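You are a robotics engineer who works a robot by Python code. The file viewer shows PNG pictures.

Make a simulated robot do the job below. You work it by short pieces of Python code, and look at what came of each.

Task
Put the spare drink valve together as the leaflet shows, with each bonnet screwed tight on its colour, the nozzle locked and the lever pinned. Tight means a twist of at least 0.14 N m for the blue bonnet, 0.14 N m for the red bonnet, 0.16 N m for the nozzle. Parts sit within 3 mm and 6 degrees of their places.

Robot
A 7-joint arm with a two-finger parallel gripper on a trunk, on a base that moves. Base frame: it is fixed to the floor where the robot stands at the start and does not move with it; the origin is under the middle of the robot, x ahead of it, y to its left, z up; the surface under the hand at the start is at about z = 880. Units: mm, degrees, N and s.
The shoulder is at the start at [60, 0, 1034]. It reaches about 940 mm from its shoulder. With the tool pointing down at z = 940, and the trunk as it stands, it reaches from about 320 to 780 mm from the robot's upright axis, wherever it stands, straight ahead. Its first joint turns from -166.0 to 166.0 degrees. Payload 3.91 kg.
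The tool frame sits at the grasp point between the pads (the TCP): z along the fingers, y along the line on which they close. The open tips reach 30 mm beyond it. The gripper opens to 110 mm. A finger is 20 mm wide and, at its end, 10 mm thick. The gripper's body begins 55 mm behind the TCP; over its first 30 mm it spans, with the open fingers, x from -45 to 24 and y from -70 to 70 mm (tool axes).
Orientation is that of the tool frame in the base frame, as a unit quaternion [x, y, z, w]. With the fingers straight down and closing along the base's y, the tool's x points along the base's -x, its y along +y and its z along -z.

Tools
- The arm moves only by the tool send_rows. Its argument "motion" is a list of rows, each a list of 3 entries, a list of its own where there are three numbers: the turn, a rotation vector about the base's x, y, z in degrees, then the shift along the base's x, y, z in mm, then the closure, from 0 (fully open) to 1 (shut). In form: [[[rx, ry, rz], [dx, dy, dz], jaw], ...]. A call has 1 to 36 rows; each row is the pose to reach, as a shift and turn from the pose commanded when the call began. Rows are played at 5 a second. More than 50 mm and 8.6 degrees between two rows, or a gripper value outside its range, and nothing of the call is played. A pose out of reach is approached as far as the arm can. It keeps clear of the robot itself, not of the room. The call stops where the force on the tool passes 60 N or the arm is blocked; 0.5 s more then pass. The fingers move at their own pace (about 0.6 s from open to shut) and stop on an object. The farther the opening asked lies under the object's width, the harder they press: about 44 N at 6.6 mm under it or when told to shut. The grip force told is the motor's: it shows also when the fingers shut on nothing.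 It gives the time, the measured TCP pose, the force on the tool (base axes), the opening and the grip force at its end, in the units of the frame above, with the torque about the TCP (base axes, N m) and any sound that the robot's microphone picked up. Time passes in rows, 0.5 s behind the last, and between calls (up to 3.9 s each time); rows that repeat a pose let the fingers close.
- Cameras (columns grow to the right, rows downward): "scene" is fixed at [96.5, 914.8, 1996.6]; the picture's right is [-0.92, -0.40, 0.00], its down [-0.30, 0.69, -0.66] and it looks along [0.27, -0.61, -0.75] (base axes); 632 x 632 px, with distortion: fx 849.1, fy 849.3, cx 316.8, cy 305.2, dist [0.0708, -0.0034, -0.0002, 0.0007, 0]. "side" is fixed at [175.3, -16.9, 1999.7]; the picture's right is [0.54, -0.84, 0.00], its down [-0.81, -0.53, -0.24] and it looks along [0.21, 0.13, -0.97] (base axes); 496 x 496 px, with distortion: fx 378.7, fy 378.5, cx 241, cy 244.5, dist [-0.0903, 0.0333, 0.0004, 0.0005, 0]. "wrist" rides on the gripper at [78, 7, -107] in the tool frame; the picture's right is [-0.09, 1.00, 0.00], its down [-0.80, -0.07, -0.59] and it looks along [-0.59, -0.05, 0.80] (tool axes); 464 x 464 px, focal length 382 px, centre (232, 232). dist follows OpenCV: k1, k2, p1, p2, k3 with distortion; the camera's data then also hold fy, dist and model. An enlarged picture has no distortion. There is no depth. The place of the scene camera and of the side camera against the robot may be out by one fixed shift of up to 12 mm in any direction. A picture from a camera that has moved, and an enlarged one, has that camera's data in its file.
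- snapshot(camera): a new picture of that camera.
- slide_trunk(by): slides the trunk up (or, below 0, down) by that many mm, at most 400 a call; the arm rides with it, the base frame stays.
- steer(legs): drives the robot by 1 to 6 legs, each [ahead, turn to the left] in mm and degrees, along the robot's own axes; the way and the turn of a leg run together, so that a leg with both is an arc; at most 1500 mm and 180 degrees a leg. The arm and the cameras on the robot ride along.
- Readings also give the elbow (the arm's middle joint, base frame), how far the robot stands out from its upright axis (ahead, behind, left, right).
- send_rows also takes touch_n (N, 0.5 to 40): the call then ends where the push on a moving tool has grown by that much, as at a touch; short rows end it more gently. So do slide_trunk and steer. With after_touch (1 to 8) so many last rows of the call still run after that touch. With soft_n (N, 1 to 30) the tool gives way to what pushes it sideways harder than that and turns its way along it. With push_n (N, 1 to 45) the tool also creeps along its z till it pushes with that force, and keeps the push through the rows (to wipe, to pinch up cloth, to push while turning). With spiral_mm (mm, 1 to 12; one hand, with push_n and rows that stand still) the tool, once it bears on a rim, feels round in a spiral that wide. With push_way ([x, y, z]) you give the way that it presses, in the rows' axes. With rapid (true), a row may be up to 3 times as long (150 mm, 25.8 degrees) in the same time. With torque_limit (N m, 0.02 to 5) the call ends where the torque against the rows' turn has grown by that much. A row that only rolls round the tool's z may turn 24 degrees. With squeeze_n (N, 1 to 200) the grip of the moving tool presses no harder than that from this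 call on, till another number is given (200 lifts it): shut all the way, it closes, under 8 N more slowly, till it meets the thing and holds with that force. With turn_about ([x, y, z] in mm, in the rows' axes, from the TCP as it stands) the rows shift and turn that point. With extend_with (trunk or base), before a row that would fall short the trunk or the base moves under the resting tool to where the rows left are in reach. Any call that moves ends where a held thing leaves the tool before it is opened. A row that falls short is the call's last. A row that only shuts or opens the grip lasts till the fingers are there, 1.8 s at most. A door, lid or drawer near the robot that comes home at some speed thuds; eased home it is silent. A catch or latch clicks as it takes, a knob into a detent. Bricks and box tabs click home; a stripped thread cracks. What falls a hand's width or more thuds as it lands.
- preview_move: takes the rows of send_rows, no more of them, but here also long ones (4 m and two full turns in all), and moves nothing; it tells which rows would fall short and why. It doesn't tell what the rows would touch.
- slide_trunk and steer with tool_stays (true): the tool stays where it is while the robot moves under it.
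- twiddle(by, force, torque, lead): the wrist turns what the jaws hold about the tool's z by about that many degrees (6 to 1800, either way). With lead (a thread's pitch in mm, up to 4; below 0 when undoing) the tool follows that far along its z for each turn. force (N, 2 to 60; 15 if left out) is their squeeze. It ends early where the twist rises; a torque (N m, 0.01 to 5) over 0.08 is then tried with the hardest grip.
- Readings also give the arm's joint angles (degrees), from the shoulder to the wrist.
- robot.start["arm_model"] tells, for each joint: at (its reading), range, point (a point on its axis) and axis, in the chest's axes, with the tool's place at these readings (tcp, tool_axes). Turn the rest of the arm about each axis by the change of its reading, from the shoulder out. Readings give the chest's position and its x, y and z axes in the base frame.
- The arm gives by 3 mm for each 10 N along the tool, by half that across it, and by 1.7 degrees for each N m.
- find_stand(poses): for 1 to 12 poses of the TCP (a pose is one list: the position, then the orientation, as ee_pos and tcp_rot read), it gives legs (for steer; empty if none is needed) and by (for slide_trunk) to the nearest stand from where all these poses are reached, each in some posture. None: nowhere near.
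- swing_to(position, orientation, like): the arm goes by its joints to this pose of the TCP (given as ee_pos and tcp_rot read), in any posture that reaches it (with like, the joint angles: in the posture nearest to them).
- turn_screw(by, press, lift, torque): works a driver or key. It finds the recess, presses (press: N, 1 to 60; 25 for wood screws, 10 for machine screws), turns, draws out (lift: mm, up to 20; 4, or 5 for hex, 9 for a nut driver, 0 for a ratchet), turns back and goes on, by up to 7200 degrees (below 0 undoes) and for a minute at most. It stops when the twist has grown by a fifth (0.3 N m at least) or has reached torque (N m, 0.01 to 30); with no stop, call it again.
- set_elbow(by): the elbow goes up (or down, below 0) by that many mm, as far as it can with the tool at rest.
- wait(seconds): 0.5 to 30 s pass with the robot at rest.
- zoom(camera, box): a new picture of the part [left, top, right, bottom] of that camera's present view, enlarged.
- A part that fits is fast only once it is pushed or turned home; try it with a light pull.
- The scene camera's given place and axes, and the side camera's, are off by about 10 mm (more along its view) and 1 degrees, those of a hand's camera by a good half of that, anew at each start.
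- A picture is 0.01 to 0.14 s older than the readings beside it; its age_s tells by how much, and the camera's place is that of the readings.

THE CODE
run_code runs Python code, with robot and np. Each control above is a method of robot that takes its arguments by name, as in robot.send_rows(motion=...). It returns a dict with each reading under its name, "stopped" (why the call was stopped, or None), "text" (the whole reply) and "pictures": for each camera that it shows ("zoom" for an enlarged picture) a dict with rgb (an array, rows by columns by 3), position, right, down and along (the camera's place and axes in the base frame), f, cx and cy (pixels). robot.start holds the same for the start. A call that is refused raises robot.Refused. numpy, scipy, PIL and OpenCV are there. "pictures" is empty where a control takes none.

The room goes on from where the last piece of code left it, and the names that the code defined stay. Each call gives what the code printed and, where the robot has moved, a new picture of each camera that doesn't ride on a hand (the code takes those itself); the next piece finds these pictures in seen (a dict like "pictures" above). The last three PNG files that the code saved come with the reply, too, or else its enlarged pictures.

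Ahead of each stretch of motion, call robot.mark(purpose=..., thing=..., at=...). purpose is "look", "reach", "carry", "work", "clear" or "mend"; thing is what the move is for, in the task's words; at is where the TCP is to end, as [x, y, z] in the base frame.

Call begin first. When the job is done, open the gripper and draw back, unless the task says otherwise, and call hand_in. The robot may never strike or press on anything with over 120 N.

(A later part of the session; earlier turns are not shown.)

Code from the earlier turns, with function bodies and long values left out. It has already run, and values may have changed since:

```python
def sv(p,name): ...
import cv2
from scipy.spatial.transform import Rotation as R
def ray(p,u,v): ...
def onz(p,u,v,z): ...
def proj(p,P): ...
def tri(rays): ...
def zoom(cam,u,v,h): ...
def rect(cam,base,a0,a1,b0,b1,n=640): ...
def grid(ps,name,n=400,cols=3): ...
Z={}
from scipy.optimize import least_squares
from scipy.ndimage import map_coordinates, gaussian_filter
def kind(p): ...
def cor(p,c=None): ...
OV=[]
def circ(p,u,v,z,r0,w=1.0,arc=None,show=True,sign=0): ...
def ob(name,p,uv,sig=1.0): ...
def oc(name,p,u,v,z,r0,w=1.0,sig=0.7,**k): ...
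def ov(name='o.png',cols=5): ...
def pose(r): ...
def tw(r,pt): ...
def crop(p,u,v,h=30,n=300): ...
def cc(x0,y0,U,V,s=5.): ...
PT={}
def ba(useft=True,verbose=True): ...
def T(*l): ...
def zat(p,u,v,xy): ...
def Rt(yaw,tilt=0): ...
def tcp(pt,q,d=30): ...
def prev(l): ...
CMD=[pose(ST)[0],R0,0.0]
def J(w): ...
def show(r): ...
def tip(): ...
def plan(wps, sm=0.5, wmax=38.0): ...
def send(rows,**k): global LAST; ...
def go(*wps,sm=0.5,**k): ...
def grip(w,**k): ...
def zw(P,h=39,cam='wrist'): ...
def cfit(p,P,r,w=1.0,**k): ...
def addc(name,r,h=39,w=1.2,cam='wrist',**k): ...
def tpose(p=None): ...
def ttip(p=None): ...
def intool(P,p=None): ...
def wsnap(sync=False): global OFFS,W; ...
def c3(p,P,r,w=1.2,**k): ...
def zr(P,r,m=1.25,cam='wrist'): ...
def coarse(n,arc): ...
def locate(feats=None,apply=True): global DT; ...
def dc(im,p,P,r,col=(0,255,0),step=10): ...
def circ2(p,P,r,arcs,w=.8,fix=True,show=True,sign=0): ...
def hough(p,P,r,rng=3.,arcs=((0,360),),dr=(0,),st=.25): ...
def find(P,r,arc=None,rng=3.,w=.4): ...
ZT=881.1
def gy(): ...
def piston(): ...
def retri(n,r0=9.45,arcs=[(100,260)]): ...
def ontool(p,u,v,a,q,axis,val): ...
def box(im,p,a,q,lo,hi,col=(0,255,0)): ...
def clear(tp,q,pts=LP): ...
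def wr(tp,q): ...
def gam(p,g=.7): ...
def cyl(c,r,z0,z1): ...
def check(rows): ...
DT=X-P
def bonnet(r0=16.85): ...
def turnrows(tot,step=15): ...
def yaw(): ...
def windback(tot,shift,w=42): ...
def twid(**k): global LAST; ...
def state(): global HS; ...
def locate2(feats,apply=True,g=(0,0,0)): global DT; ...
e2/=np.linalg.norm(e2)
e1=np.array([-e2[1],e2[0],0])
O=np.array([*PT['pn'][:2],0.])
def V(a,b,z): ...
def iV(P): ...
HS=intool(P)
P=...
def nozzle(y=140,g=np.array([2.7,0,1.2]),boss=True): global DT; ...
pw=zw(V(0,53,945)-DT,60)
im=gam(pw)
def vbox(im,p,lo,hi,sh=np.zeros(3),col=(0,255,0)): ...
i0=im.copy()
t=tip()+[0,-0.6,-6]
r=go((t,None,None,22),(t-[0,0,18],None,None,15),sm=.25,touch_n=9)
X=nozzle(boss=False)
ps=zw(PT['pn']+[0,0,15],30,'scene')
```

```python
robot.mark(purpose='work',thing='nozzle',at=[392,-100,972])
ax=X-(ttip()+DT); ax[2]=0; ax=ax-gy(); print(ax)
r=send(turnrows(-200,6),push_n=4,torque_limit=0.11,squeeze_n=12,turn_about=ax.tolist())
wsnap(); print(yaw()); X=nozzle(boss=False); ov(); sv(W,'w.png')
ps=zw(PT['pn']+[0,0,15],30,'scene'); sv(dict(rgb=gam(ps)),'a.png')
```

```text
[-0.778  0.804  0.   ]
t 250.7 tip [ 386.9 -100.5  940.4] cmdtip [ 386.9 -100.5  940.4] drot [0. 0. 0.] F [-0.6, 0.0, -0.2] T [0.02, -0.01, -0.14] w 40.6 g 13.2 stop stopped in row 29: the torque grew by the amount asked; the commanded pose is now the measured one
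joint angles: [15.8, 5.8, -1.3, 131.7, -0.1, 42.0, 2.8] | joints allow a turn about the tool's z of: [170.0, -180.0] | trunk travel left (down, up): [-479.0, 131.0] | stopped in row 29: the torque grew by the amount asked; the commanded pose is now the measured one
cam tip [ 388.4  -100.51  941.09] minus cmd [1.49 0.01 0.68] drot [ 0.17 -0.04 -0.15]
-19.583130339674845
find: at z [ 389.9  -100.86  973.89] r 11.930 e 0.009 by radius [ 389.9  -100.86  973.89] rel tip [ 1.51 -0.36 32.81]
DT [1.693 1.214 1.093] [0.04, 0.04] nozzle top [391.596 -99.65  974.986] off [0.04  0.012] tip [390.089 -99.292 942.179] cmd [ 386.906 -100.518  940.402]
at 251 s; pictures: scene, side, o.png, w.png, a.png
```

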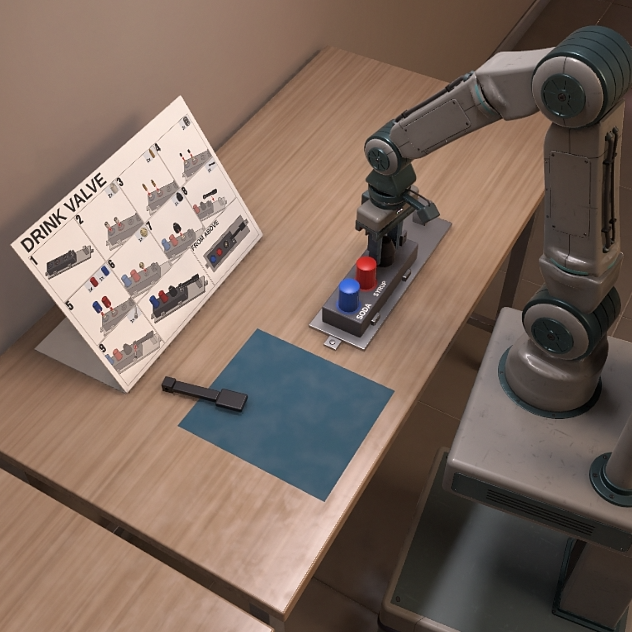

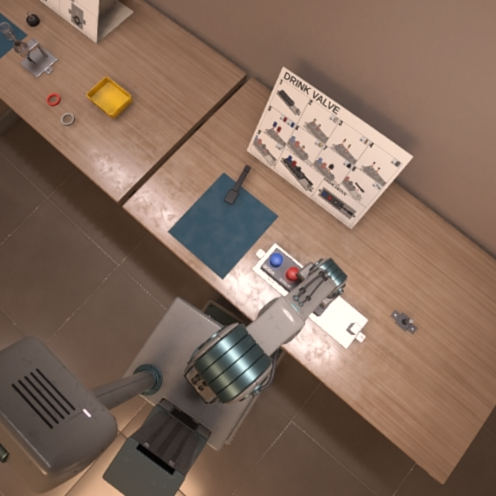

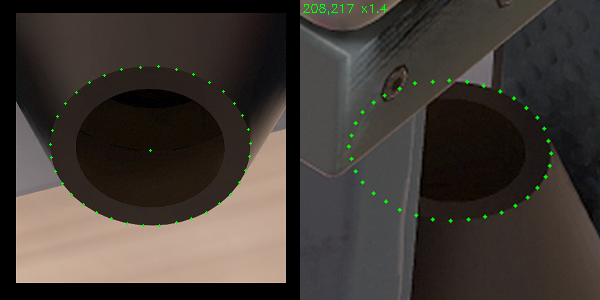

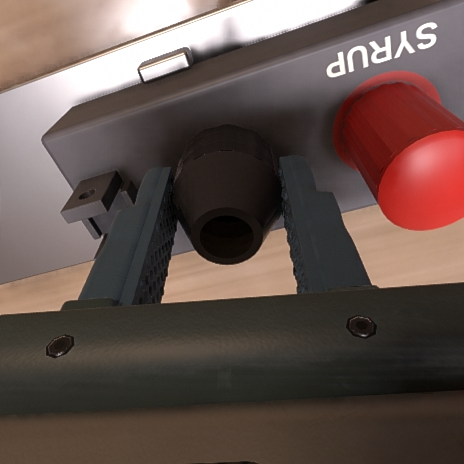

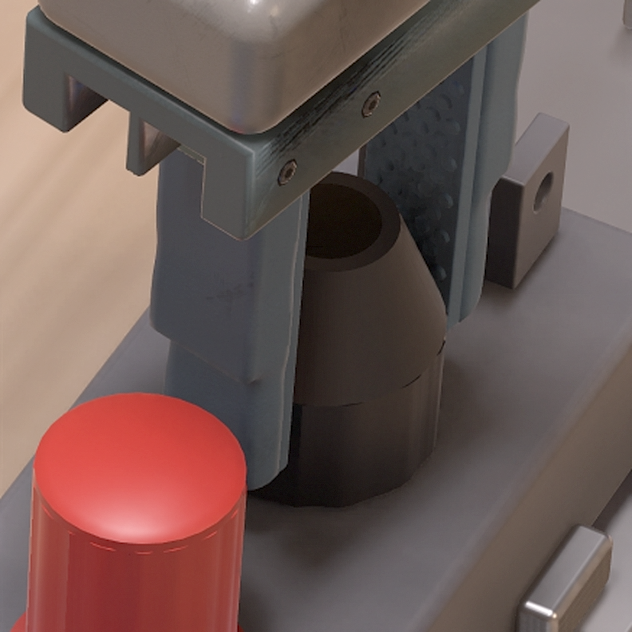

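```python
ax=X-(ttip()+DT); ax[2]=0; ax=ax-gy(); CMD[0]=tcp(ttip()+DT,CMD[1])
def nudge(a):
    rows=[[[0,0,-a*k/3],[0,0,0],1.] for k in (1,2,3)]
    return send(rows,squeeze_n=35,turn_about=ax.tolist())
r=nudge(4)
```

```text
t 251.6 tip [ 387.  -100.4  940.3] cmdtip [390.1 -99.3 942.2] drot [ 0.01 -0.01  0.27] F [0.7, -0.3, 0.2] T [0.02, -0.02, 0.23] w 39.9 g 33.0 stop None
joint angles: [15.5, 5.8, -1.6, 131.7, -0.1, 42.0, 6.3] | joints allow a turn about the tool's z of: [170.0, -180.0] | trunk travel left (down, up): [-479.0, 131.0]
at 252 s; pictures: scene, side
```

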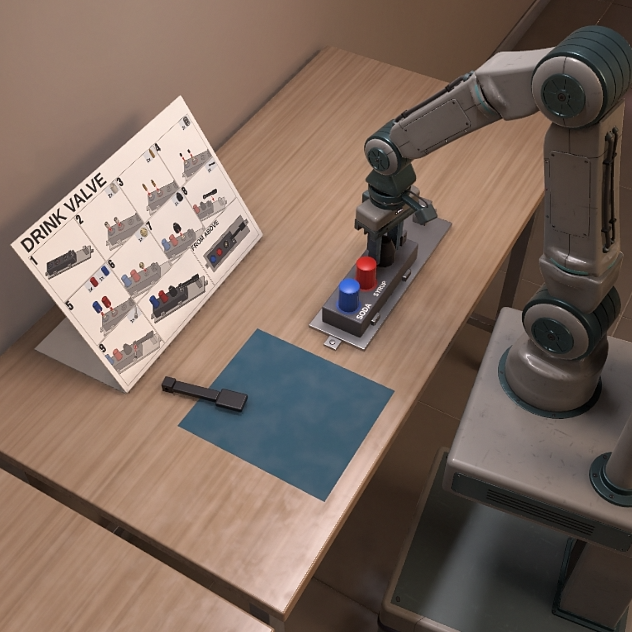

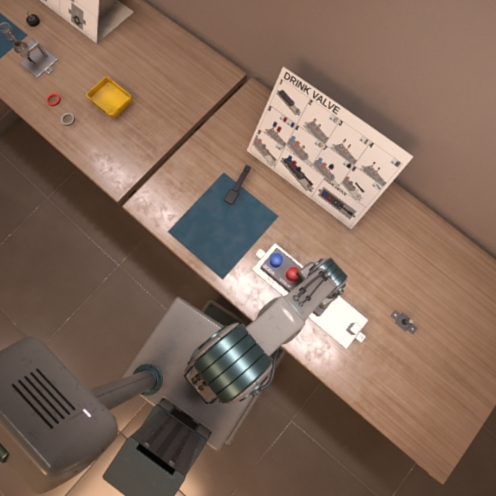

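```python
r=robot.wait(seconds=0.5); LAST=r; show(r)
pl=zw([565,255,890],50,'scene'); pm=zw([565,255,890],28,'side')
C0=np.array([623.0,261.6,ZT+8.85]); ang=186.0
def lever(im,p,C,ang,pitch=0,sh=np.zeros(3)):
    q=R.from_euler('z',ang,degrees=True)*R.from_euler('y',pitch,degrees=True)
    box(im,p,C-sh,q,(-9,-9,-8.85),(9,9,8.85)); box(im,p,C-sh,q,(9,-9,-4.5),(86,9,5.5),(255,255,0)); box(im,p,C-sh,q,(85,-15,-5),(128,15,5),(255,0,0))
i1=gam(pl); i2=gam(pm); j1=i1.copy(); j2=i2.copy(); lever(j1,pl,C0,ang); lever(j2,pm,C0,ang)
grid([i1,i2,j1,j2],'a.png',700,2)
```

```text
t 252.1 tip [ 387.  -100.4  940.3] cmdtip [390.1 -99.3 942.2] drot [ 0.01 -0.01  0.27] F [-0.1, -0.4, -0.4] T [0.01, 0.01, 0.24] w 39.9 g 33.6 stop None
mean force: [-0.37, -0.49, -0.28] | joint angles: [15.5, 5.8, -1.6, 131.7, -0.1, 42.0, 6.3] | trunk travel left (down, up): [-479.0, 131.0]
at 252 s; pictures: scene, side, a.png
```

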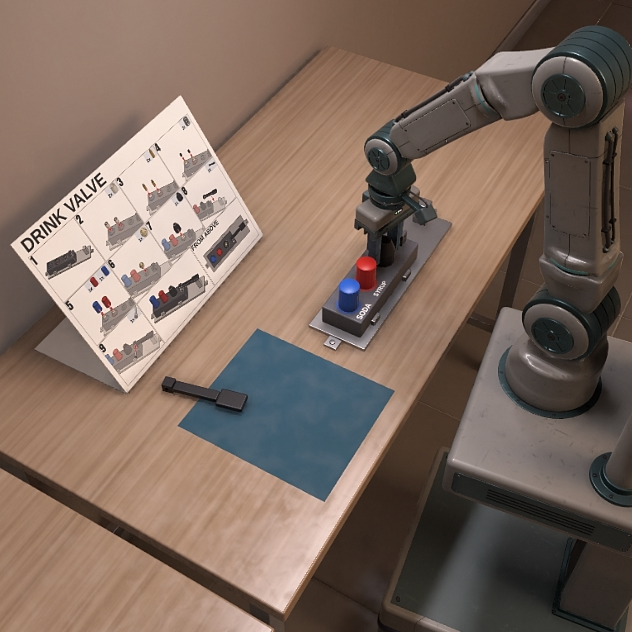

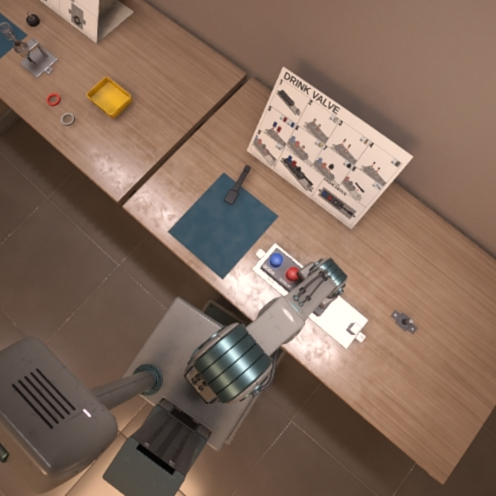

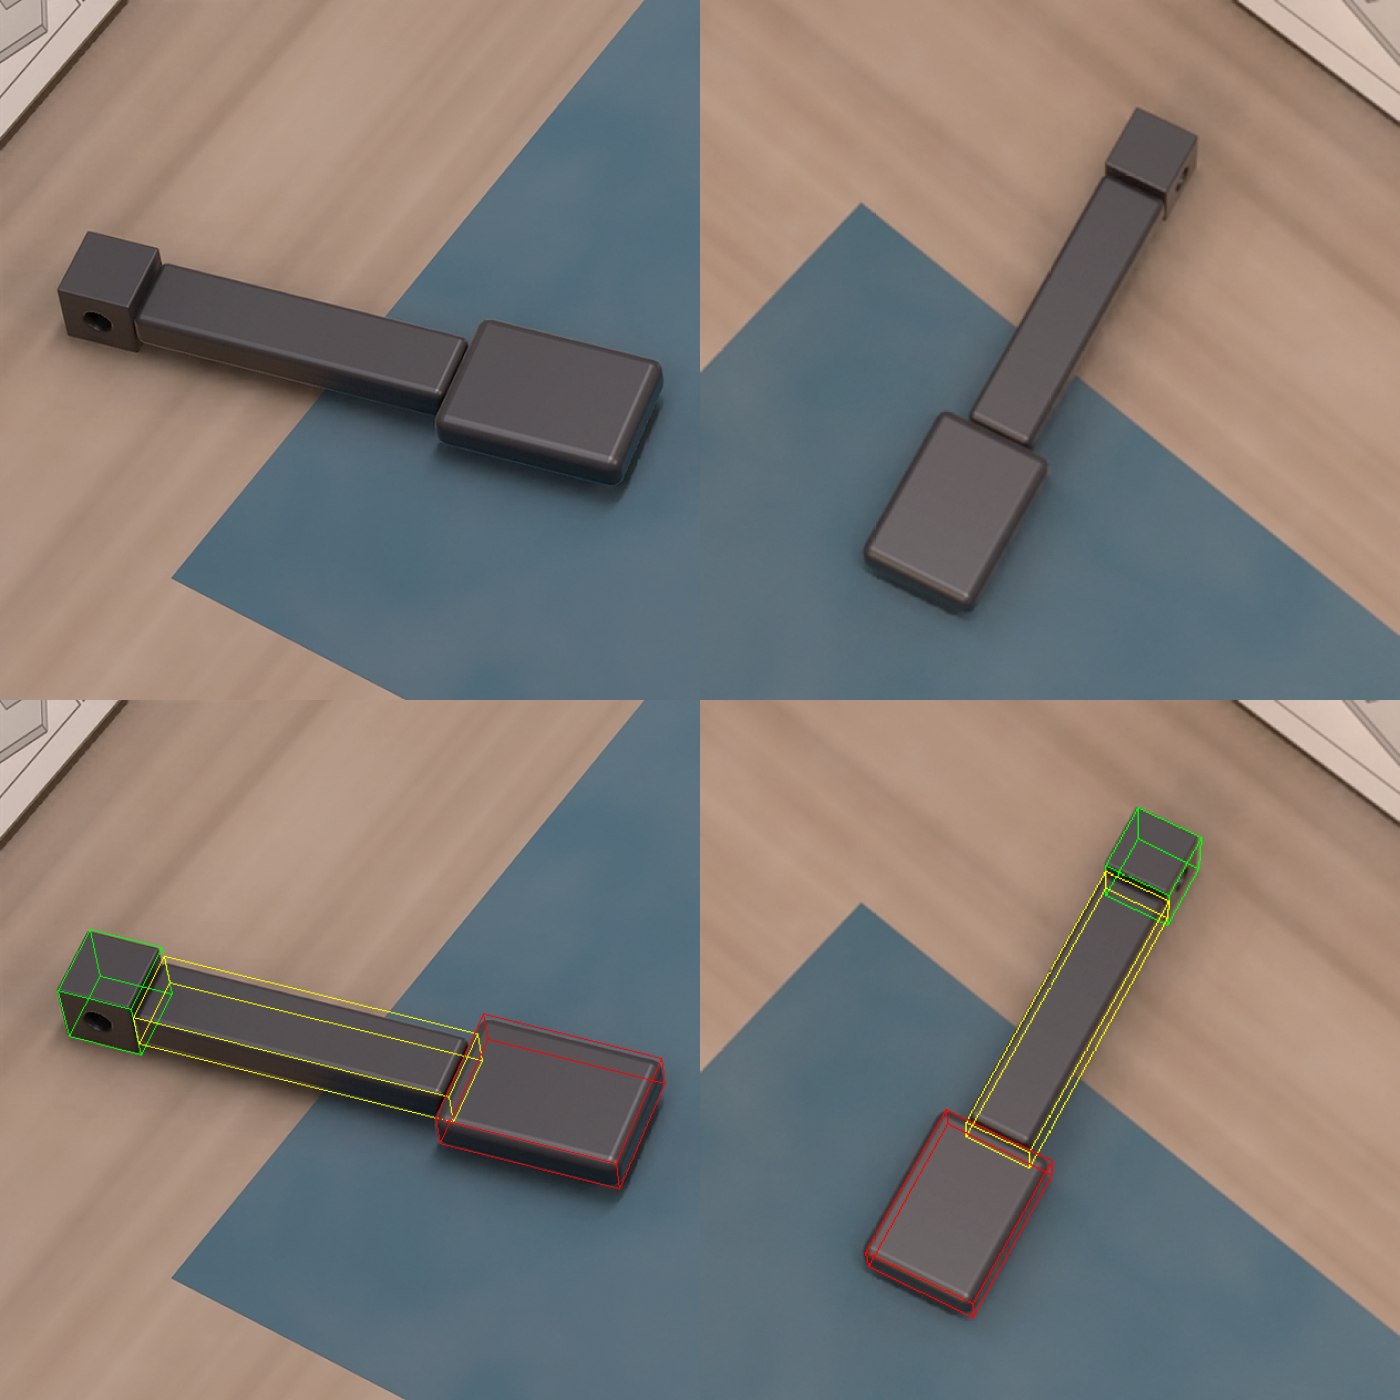

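```python
t=tip(); robot.mark(purpose='clear',thing='nozzle',at=list(CMD[0]))
grip(50)
ang=185.9; C0=np.array([623.3,261.8,ZT+8.65]); u=np.array([np.cos(np.radians(ang)),np.sin(np.radians(ang)),0]); G=C0+55*u
robot.mark(purpose='reach',thing='lever',at=[G[0],G[1],915])
wp=(([t[0],t[1],1020],None,None,130),([480,70,1010],Rt(-5),42,230),([G[0]+1,G[1]+1,960],Rt(ang-180),42,220),([G[0]+1,G[1]+1,903],None,42,90))
rows=plan(wp); check(rows); r=send(rows)
wsnap(); sv(W,'w.png')
pw=zw(C0+22*u,70); i1=gam(pw); lever(i1,pw,C0,ang)
ps=zw(G+[0,0,12],35,'scene'); i2=gam(ps); a,q=tpose(); box(i2,ps,a,q,(-10,21,10),(10,31,30)); box(i2,ps,a,q,(-10,-31,10),(10,-21,30))
grid([i1,i2],'a.png',700,2)
```

```text
t 252.6 tip [ 387.  -100.4  940.3] cmdtip [390.1 -99.3 942.2] drot [ 0.01 -0.01  0.27] F [-0.7, 0.1, -0.3] T [-0.04, 0.01, 0.01] w 49.8 g 0.1 stop None
mean force: [-0.17, -0.43, -0.07] | joint angles: [15.5, 5.8, -1.6, 131.7, -0.1, 42.0, 6.3] | joints allow a turn about the tool's z of: [170.0, -180.0] | trunk travel left (down, up): [-479.0, 131.0]
rows 18 {'leaf': (87, 17)} wrist 374 587
t 256.7 tip [567.2 254.7 901.4] cmdtip [569.6 257.1 903. ] drot [ 0.   -0.   -0.06] F [0.1, 0.4, 0.1] T [-0.01, 0.03, -0.01] w 42.7 g 0.1 stop None
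joint angles: [-17.3, 38.4, 13.9, 88.3, -10.6, 54.6, 28.7] | joints allow a turn about the tool's z of: [190.0, -230.0] | trunk travel left (down, up): [-479.0, 131.0]
cam tip [568.1  256.67 900.35] minus cmd [-1.49 -0.47 -2.65] drot [-0.07 -0.04 -0.08]
at 257 s; pictures: scene, side, w.png, a.png
```

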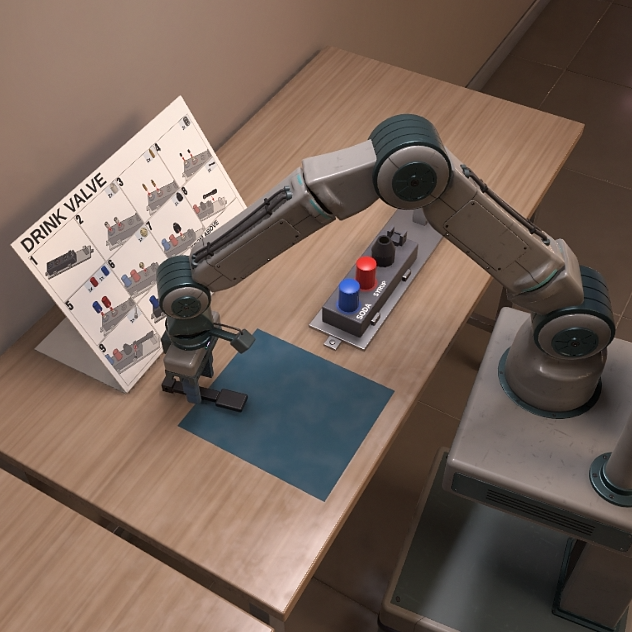

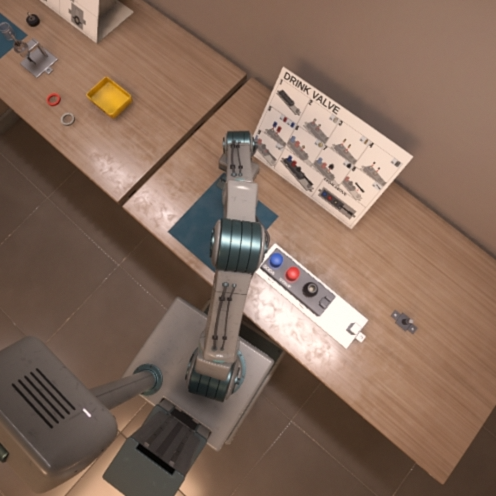

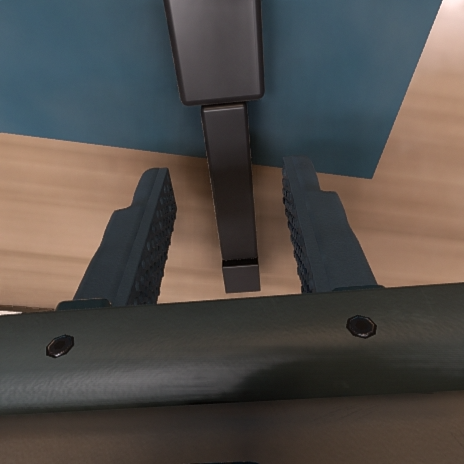

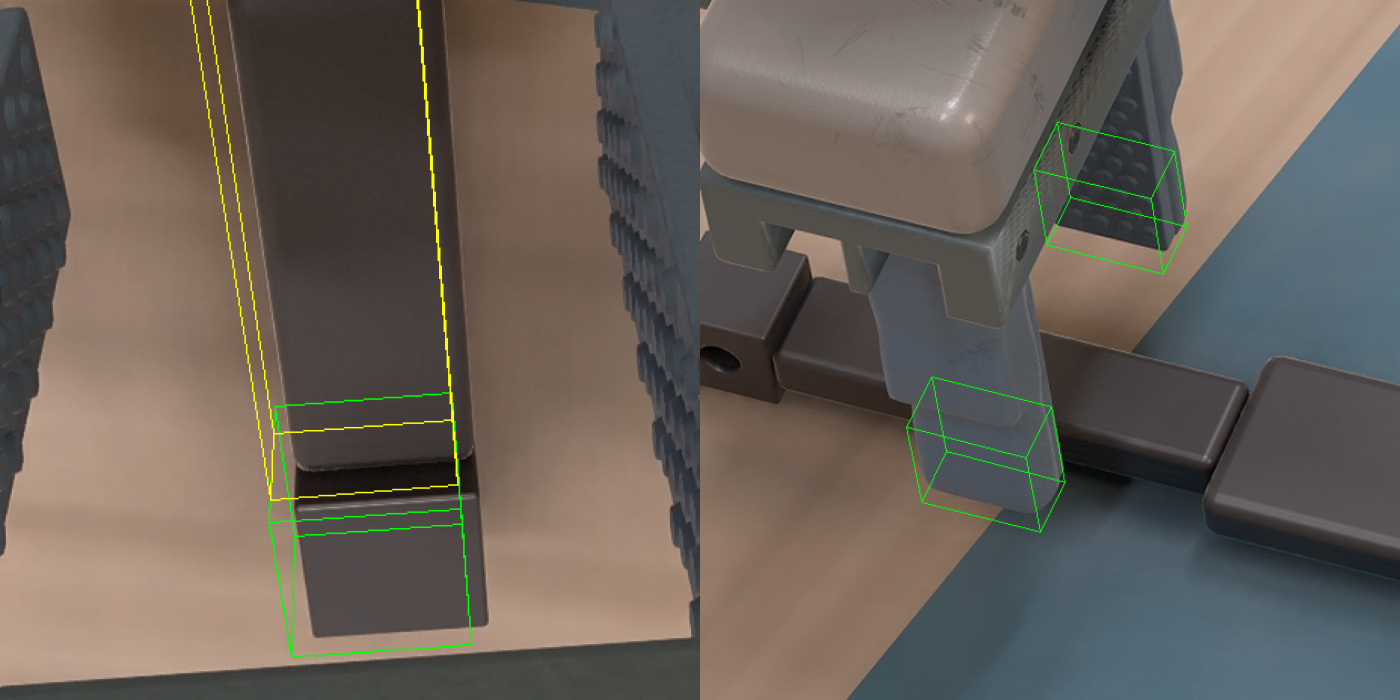

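```python
k3=464/700; k4=632/700
pm3=zw(PT['m3']); OV.clear(); sv(dict(rgb=crop(pm3,232,232,100,600)),'b.png')
o,d1=ray(cor(W),372,179); o,d2=ray(cor(pw),395*k3,566*k3)
a,q=tpose(); Fp=a+q.apply([10,-21.35+.35,30]); o3,d3=ray(cor(ps),(1168-700)*k4,252*k4)
DT,e=tri([(PT['m3']-o,d1),(C0+[0,0,8.65]-o,d2),(o3-Fp,d3)]); print(DT,e,ttip()+DT,G)
print(tri([(PT['m3']-o,d1),(C0+[0,0,8.65]-o,d2)]))
```

```text
[-0.274 -2.145  3.046] [0.18, 0.27, 0.26] [567.823 254.527 903.395] [568.591 256.146 889.75 ]
(array([-0.501, -2.154,  3.135]), [0.18, 0.18])
at 257 s; pictures: b.png
```

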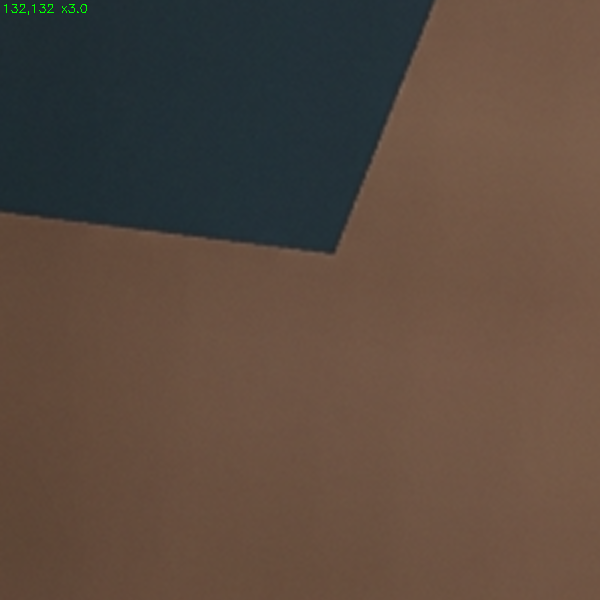

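```python
t=tip()+(np.array([G[0],G[1],884.5])-gy()-(ttip()+DT))
r=go((t+[0,0,12],None,None,30),(t,None,None,35),sm=.25)
r=grip(0,squeeze_n=30)
if 14<r['gripper_width']<19:
    YV=-7.467; q=Rt(90+YV); b=V(0,108.7,962); t=tip()
    wp=(([t[0],t[1],940],None,None,140),([555,200,1000],Rt(15),None,200),([b[0]+40,b[1]+10,1000],Rt(78),None,220),([b[0],b[1],990],q,None,130),(b,None,None,55))
    rows=plan(wp); check(rows)
    robot.mark(purpose='carry',thing='lever',at=[b[0],b[1],969])
    r=send(rows)
    wsnap(); sv(W,'w.png')
    CH=V(0,53.7,967.2)
    pw=zw(CH-[0,0,10],50); i1=gam(pw); j1=i1.copy(); lever(j1,pw,CH,270+YV); vbox(j1,pw,(9.3,44.6,928.7),(15.4,62.6,953.5)); vbox(j1,pw,(-15.4,44.6,928.7),(-9.3,62.6,953.5))
    ps=zw(CH-[0,0,12],22,'scene'); i2=gam(ps); j2=i2.copy(); lever(j2,ps,CH,270+YV); vbox(j2,ps,(9.3,44.6,928.7),(15.4,62.6,953.5)); vbox(j2,ps,(-15.4,44.6,928.7),(-9.3,62.6,953.5))
    grid([i1,i2,j1,j2],'a.png',700,2)
```

```text
t 257.9 tip [568.1 256.7 880.3] cmdtip [570.4 258.4 884.1] drot [ 0.   -0.   -0.06] F [-0.1, -0.7, 0.6] T [0.01, -0.01, 0.0] w 42.7 g 0.1 stop None
joint angles: [-17.7, 40.0, 13.5, 88.9, -11.0, 52.4, 29.0] | joints allow a turn about the tool's z of: [190.0, -230.0] | trunk travel left (down, up): [-479.0, 131.0]
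t 259.1 tip [568.4 257.  880.6] cmdtip [570.4 258.4 884.1] drot [ 0.45  0.14 -0.06] F [0.2, 0.4, 0.7] T [0.02, -0.06, 0.02] w 16.9 g 29.2 stop None
mean force: [-0.12, 0.14, 0.12] | joint angles: [-17.4, 40.1, 13.7, 88.8, -10.6, 52.4, 28.7] | joints allow a turn about the tool's z of: [190.0, -230.0] | trunk travel left (down, up): [-479.0, 131.0]
rows 21 {'leaf': (85, 0)} wrist 413 584
t 263.6 tip [ 375.9 -208.9  959.9] cmdtip [ 377.4 -207.4  962. ] drot [-0.08  0.09  0.09] F [0.3, -0.6, -1.1] T [-0.02, 0.02, -0.01] w 16.9 g 29.4 stop None
joint angles: [41.1, 8.9, 8.0, 123.7, -1.7, 47.7, -114.5] | joints allow a turn about the tool's z of: [290.0, -60.0] | trunk travel left (down, up): [-479.0, 131.0]
cam tip [ 376.45 -208.4   958.91] minus cmd [-0.98 -0.96 -3.09] drot [0.02 0.03 0.11]
at 264 s; pictures: scene, side, w.png, a.png
```

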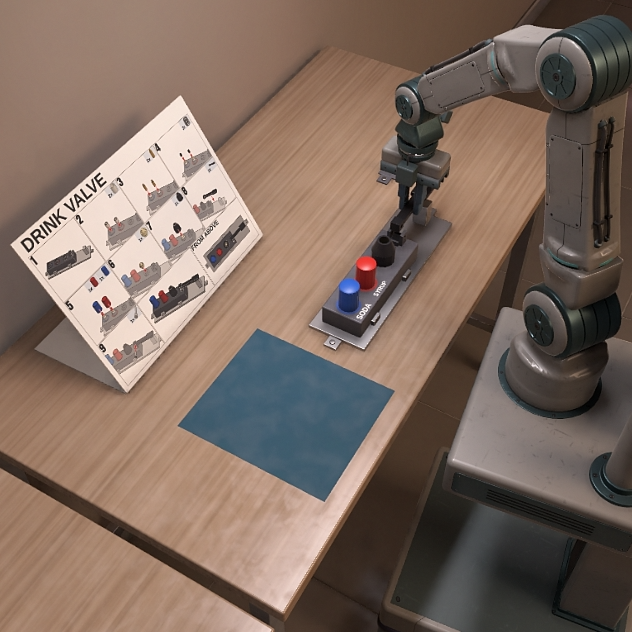

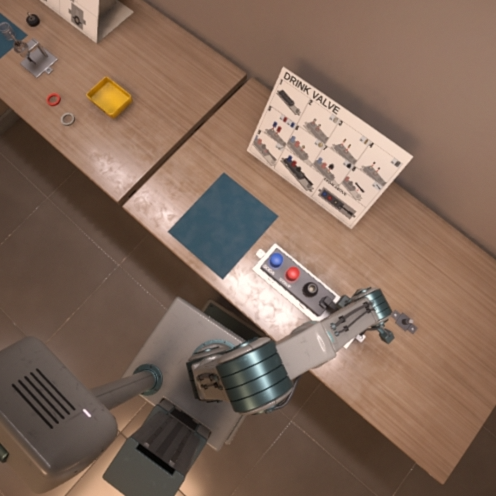

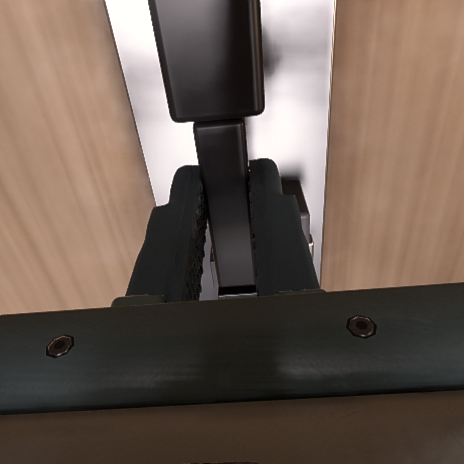

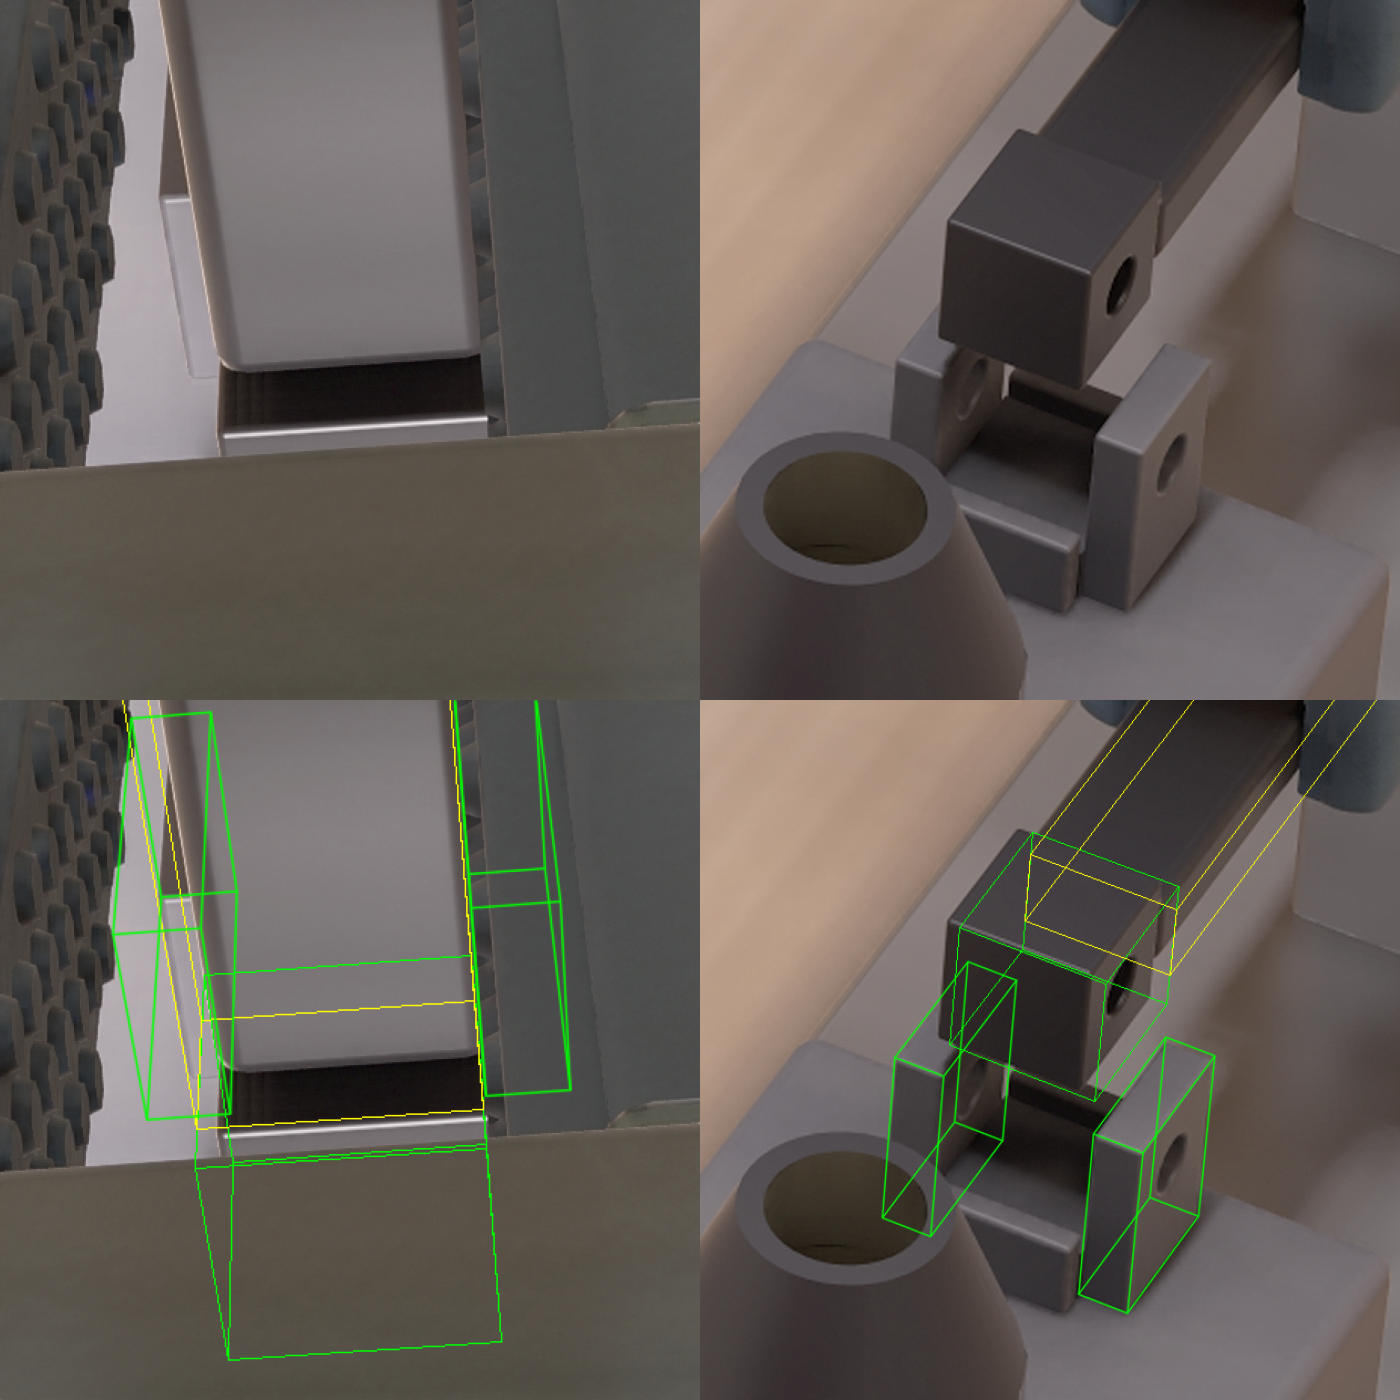

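```python
pd=zw(CH-[0,0,5],12,'side'); i3=gam(pd)
def edgefit(ps_,segs,x0,mk,w=(8,5,3),verbose=True):
    # segs: per picture a list of (P1,P2) in the model; mk(x,P)->world
    x=np.array(x0,float); gs=[np.log(gaussian_filter(p['rgb'].astype(float),(1.2,1.2,0))+10) for p in ps_]; qs=[cor(p) for p in ps_]
    for ww in w:
        M=[]
        for q,g,sg in zip(qs,gs,segs):
            for A,B in sg:
                ts=np.linspace(.12,.88,14)[:,None]; Pm=np.array(A)*(1-ts)+np.array(B)*ts; uv=proj(q,mk(x,Pm)); d=uv[-1]-uv[0]; n=np.array([-d[1],d[0]])/np.linalg.norm(d); ss=np.linspace(-ww,ww,8*ww+1)
                U=uv[:,None]+ss[None,:,None]*n; I=np.stack([map_coordinates(g[...,k],[U[...,1]-.5,U[...,0]-.5],order=3,mode='nearest') for k in range(3)],-1)
                k=np.linalg.norm(np.gradient(I,axis=1),axis=2).argmax(1); M.append((q,Pm,uv+ss[k][:,None]*n,n))
        s=least_squares(lambda x:np.concatenate([(proj(q,mk(x,Pm))-E)@n for q,Pm,E,n in M]),x,loss='cauchy',f_scale=1.5); x=s.x
    if verbose: print('fit',x,'res',np.median(s.fun.reshape(-1,14),axis=1).round(1))
    return x
ctr=np.mean([(1017,128),(1162,182),(1090,274),(947,220)],0)-[700,0]
o,d=ray(cor(ps),*(ctr*k4)); ims=[i3]
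for z in (975.5,976.5,977.5):
    X=o+d*(z-o[2])/d[2]; v=iV(X); print(v); j=i3.copy(); vbox(j,pd,(v[0]-8.65,v[1]-8.65,z-17.3),(v[0]+8.65,v[1]+8.65,z),col=(255,255,0)); vbox(j,pd,(9.3,44.9,928.7),(15.2,62.4,953.3)); vbox(j,pd,(-15.2,44.9,928.7),(-9.3,62.4,953.3)); ims.append(j)
grid(ims,'a.png',700,2)
```

```text
[  2.07  54.3  975.5 ]
[  1.64  53.3  976.5 ]
[  1.21  52.29 977.5 ]
at 264 s; pictures: a.png
```

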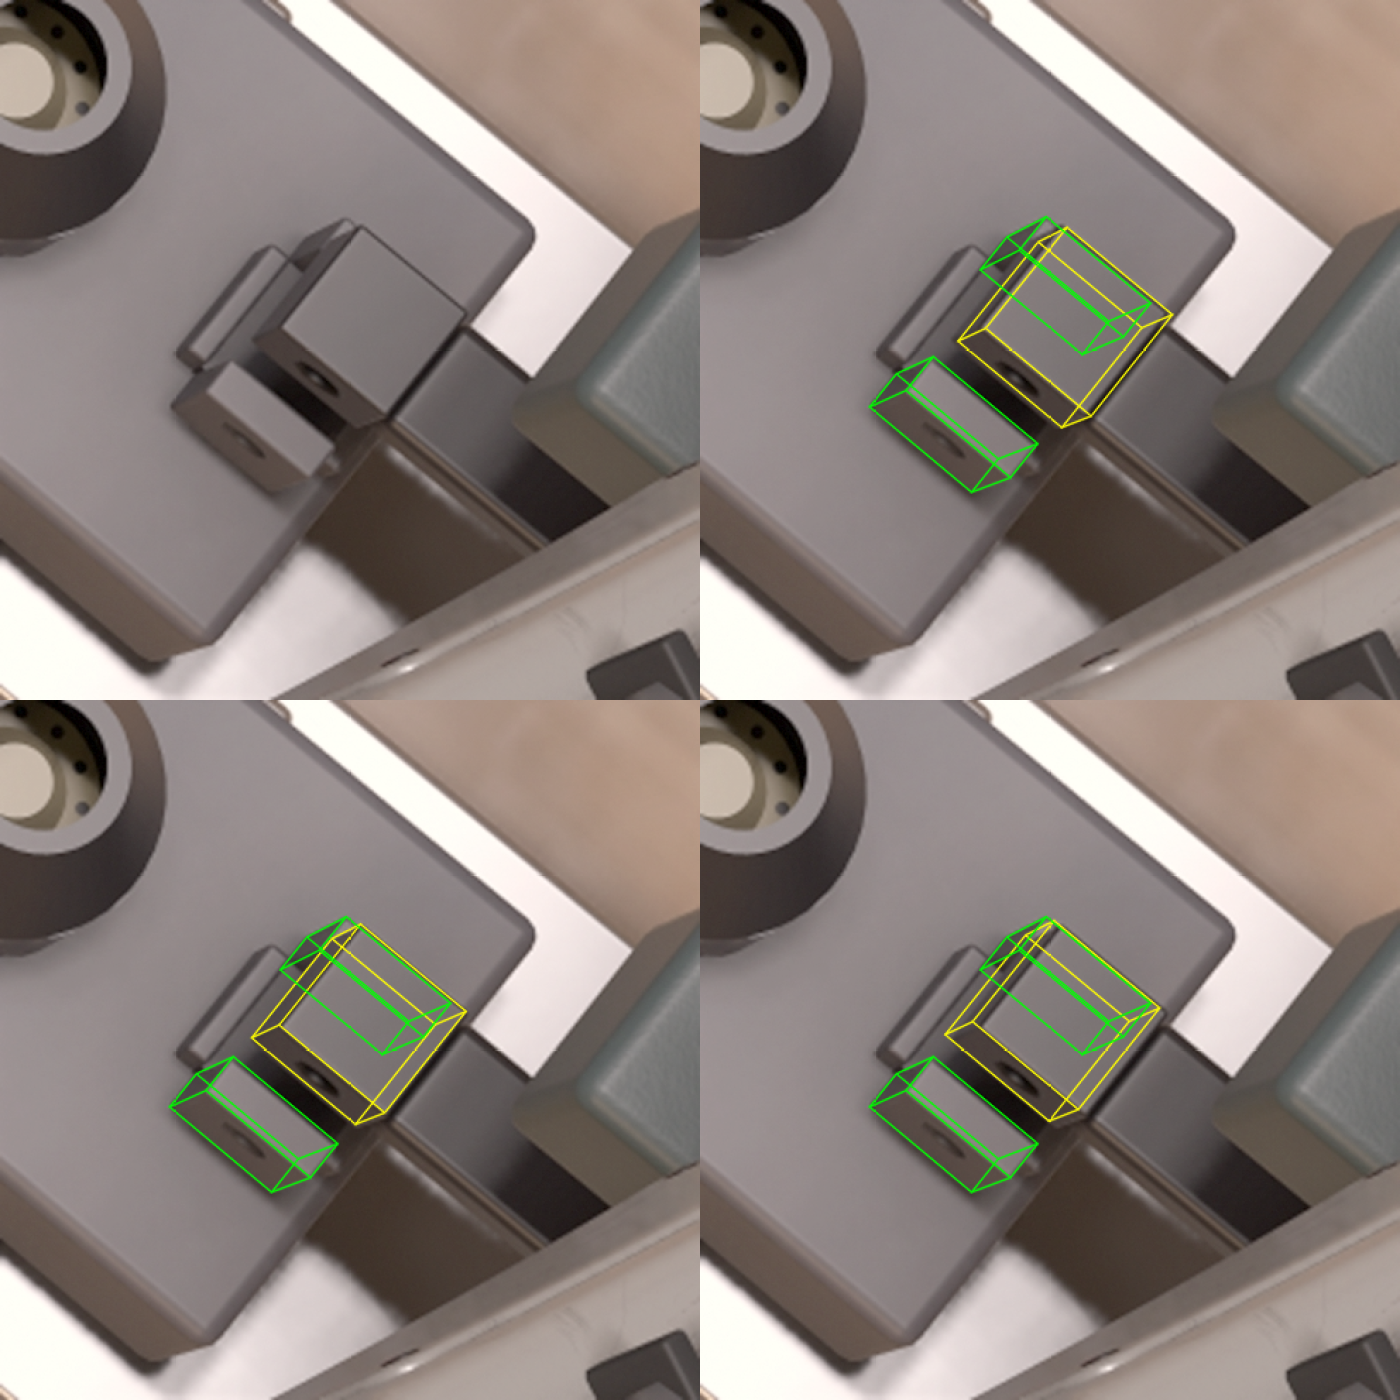

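```python
t=tip()-1.65*e1+[0,0,-3.8]
r=go((t,None,None,10),sm=.25)
def cubepics(v,name='a.png'):
    global ps,pd
    ps=zw(V(0,53.6,955),22,'scene'); pd=zw(V(0,53.6,962),12,'side'); h=8.6
    top=[((-h,-h,0),(h,-h,0)),((h,-h,0),(h,h,0)),((h,h,0),(-h,h,0)),((-h,h,0),(-h,-h,0))]
    x=edgefit([ps,pd],[[top[0],top[1],top[3],((h,-h,0),(h,-h,-12))],top],v,lambda x,P:O+(P[:,:1]+x[0])*e1+(P[:,1:2]+x[1])*e2+np.outer(P[:,2]+x[2],[0,0,1]))
    ims=[]
    for p in (ps,pd):
        j=gam(p); vbox(j,p,(x[0]-h,x[1]-h,x[2]-17.3),(x[0]+h,x[1]+h,x[2]),col=(255,255,0)); ims.append(j)
    grid([gam(ps),gam(pd)]+ims,name,700,2); return x
x=cubepics([0.1,53.6,972.4])
```

```text
t 264.7 tip [ 373.6 -209.9  957.3] cmdtip [ 375.8 -207.2  958.2] drot [-0.08  0.09  0.09] F [-0.2, -0.2, 0.0] T [0.01, -0.01, 0.01] w 16.9 g 28.9 stop None
joint angles: [41.1, 8.9, 8.0, 124.4, -1.7, 46.9, -114.6] | joints allow a turn about the tool's z of: [290.0, -60.0] | trunk travel left (down, up): [-479.0, 131.0]
fit [  0.087  53.272 972.203] res [-0.   1.1  2.9 -0.1  0.3  0.8  0.5  1.5]
at 265 s; pictures: scene, side, a.png
```

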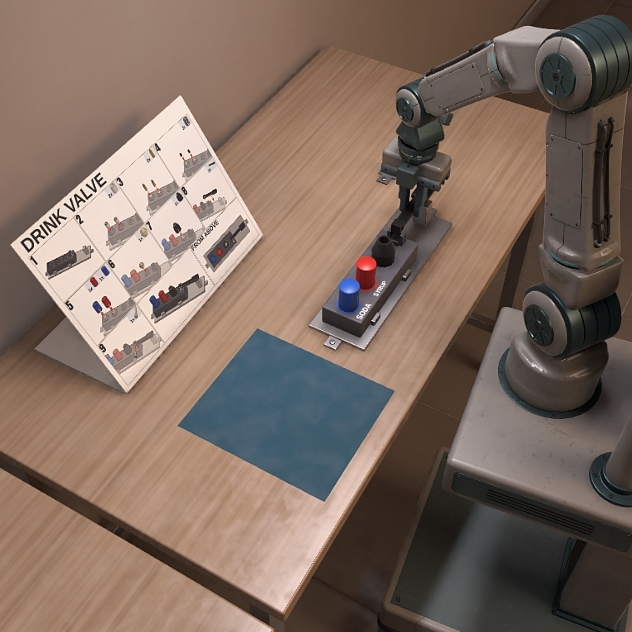

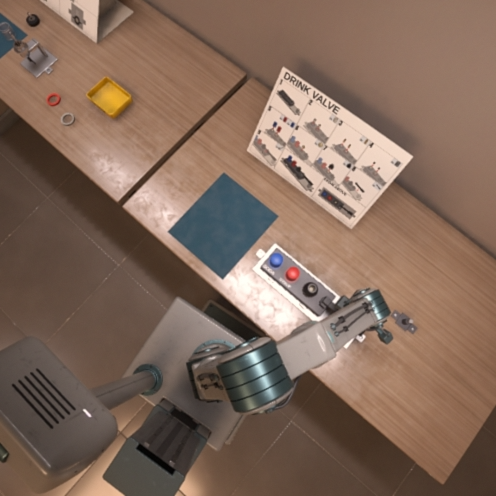

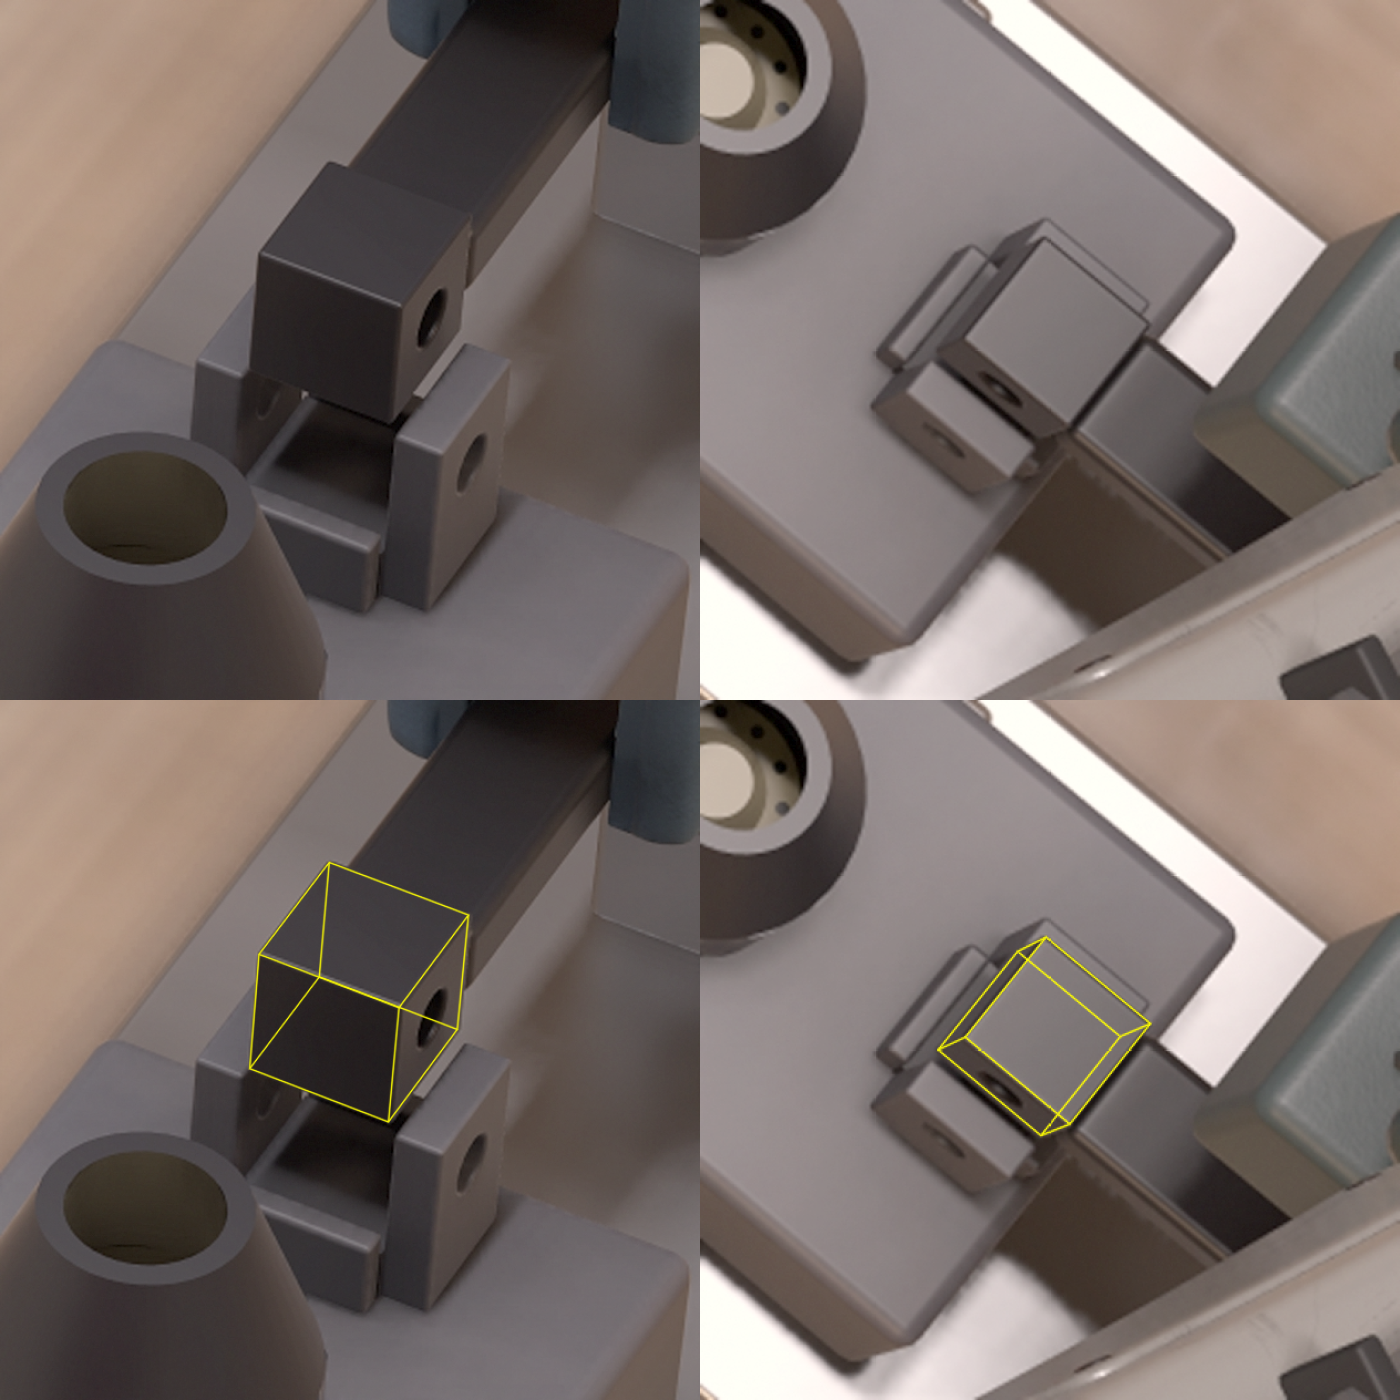

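```python
t=tip()+0.35*e2+[0,0,-19.3]
r=go((t,None,None,15),sm=.25,touch_n=7)
x=cubepics([0.1,53.6,953.5 if not r['stopped'] else 972.2-(957.3-tw(r,[0,0,30])[2])])
```

```text
t 266.2 tip [ 373.7 -209.5  951.5] cmdtip [ 373.6 -209.8  951.5] drot [ 0.55 -0.28 -0.24] F [-0.3, 0.5, 0.1] T [0.03, 0.02, 0.0] w 16.9 g 29.3 stop stopped in row 5: the force on the tool changed by as much as was asked; the commanded pose now lies on the row's line, as far along as the tool got
joint angles: [41.4, 9.5, 7.9, 124.6, -1.1, 46.2, -115.2] | joints allow a turn about the tool's z of: [350.0, -60.0] | trunk travel left (down, up): [-479.0, 131.0] | stopped in row 5: the force on the tool changed by as much as was asked; the commanded pose now lies on the row's line, as far along as the tool got
fit [  1.196  56.331 964.215] res [ 0.7  0.3  1.6  2.4  2.1  0.6  0.6 -1.2]
at 266 s; pictures: scene, side, a.png
```

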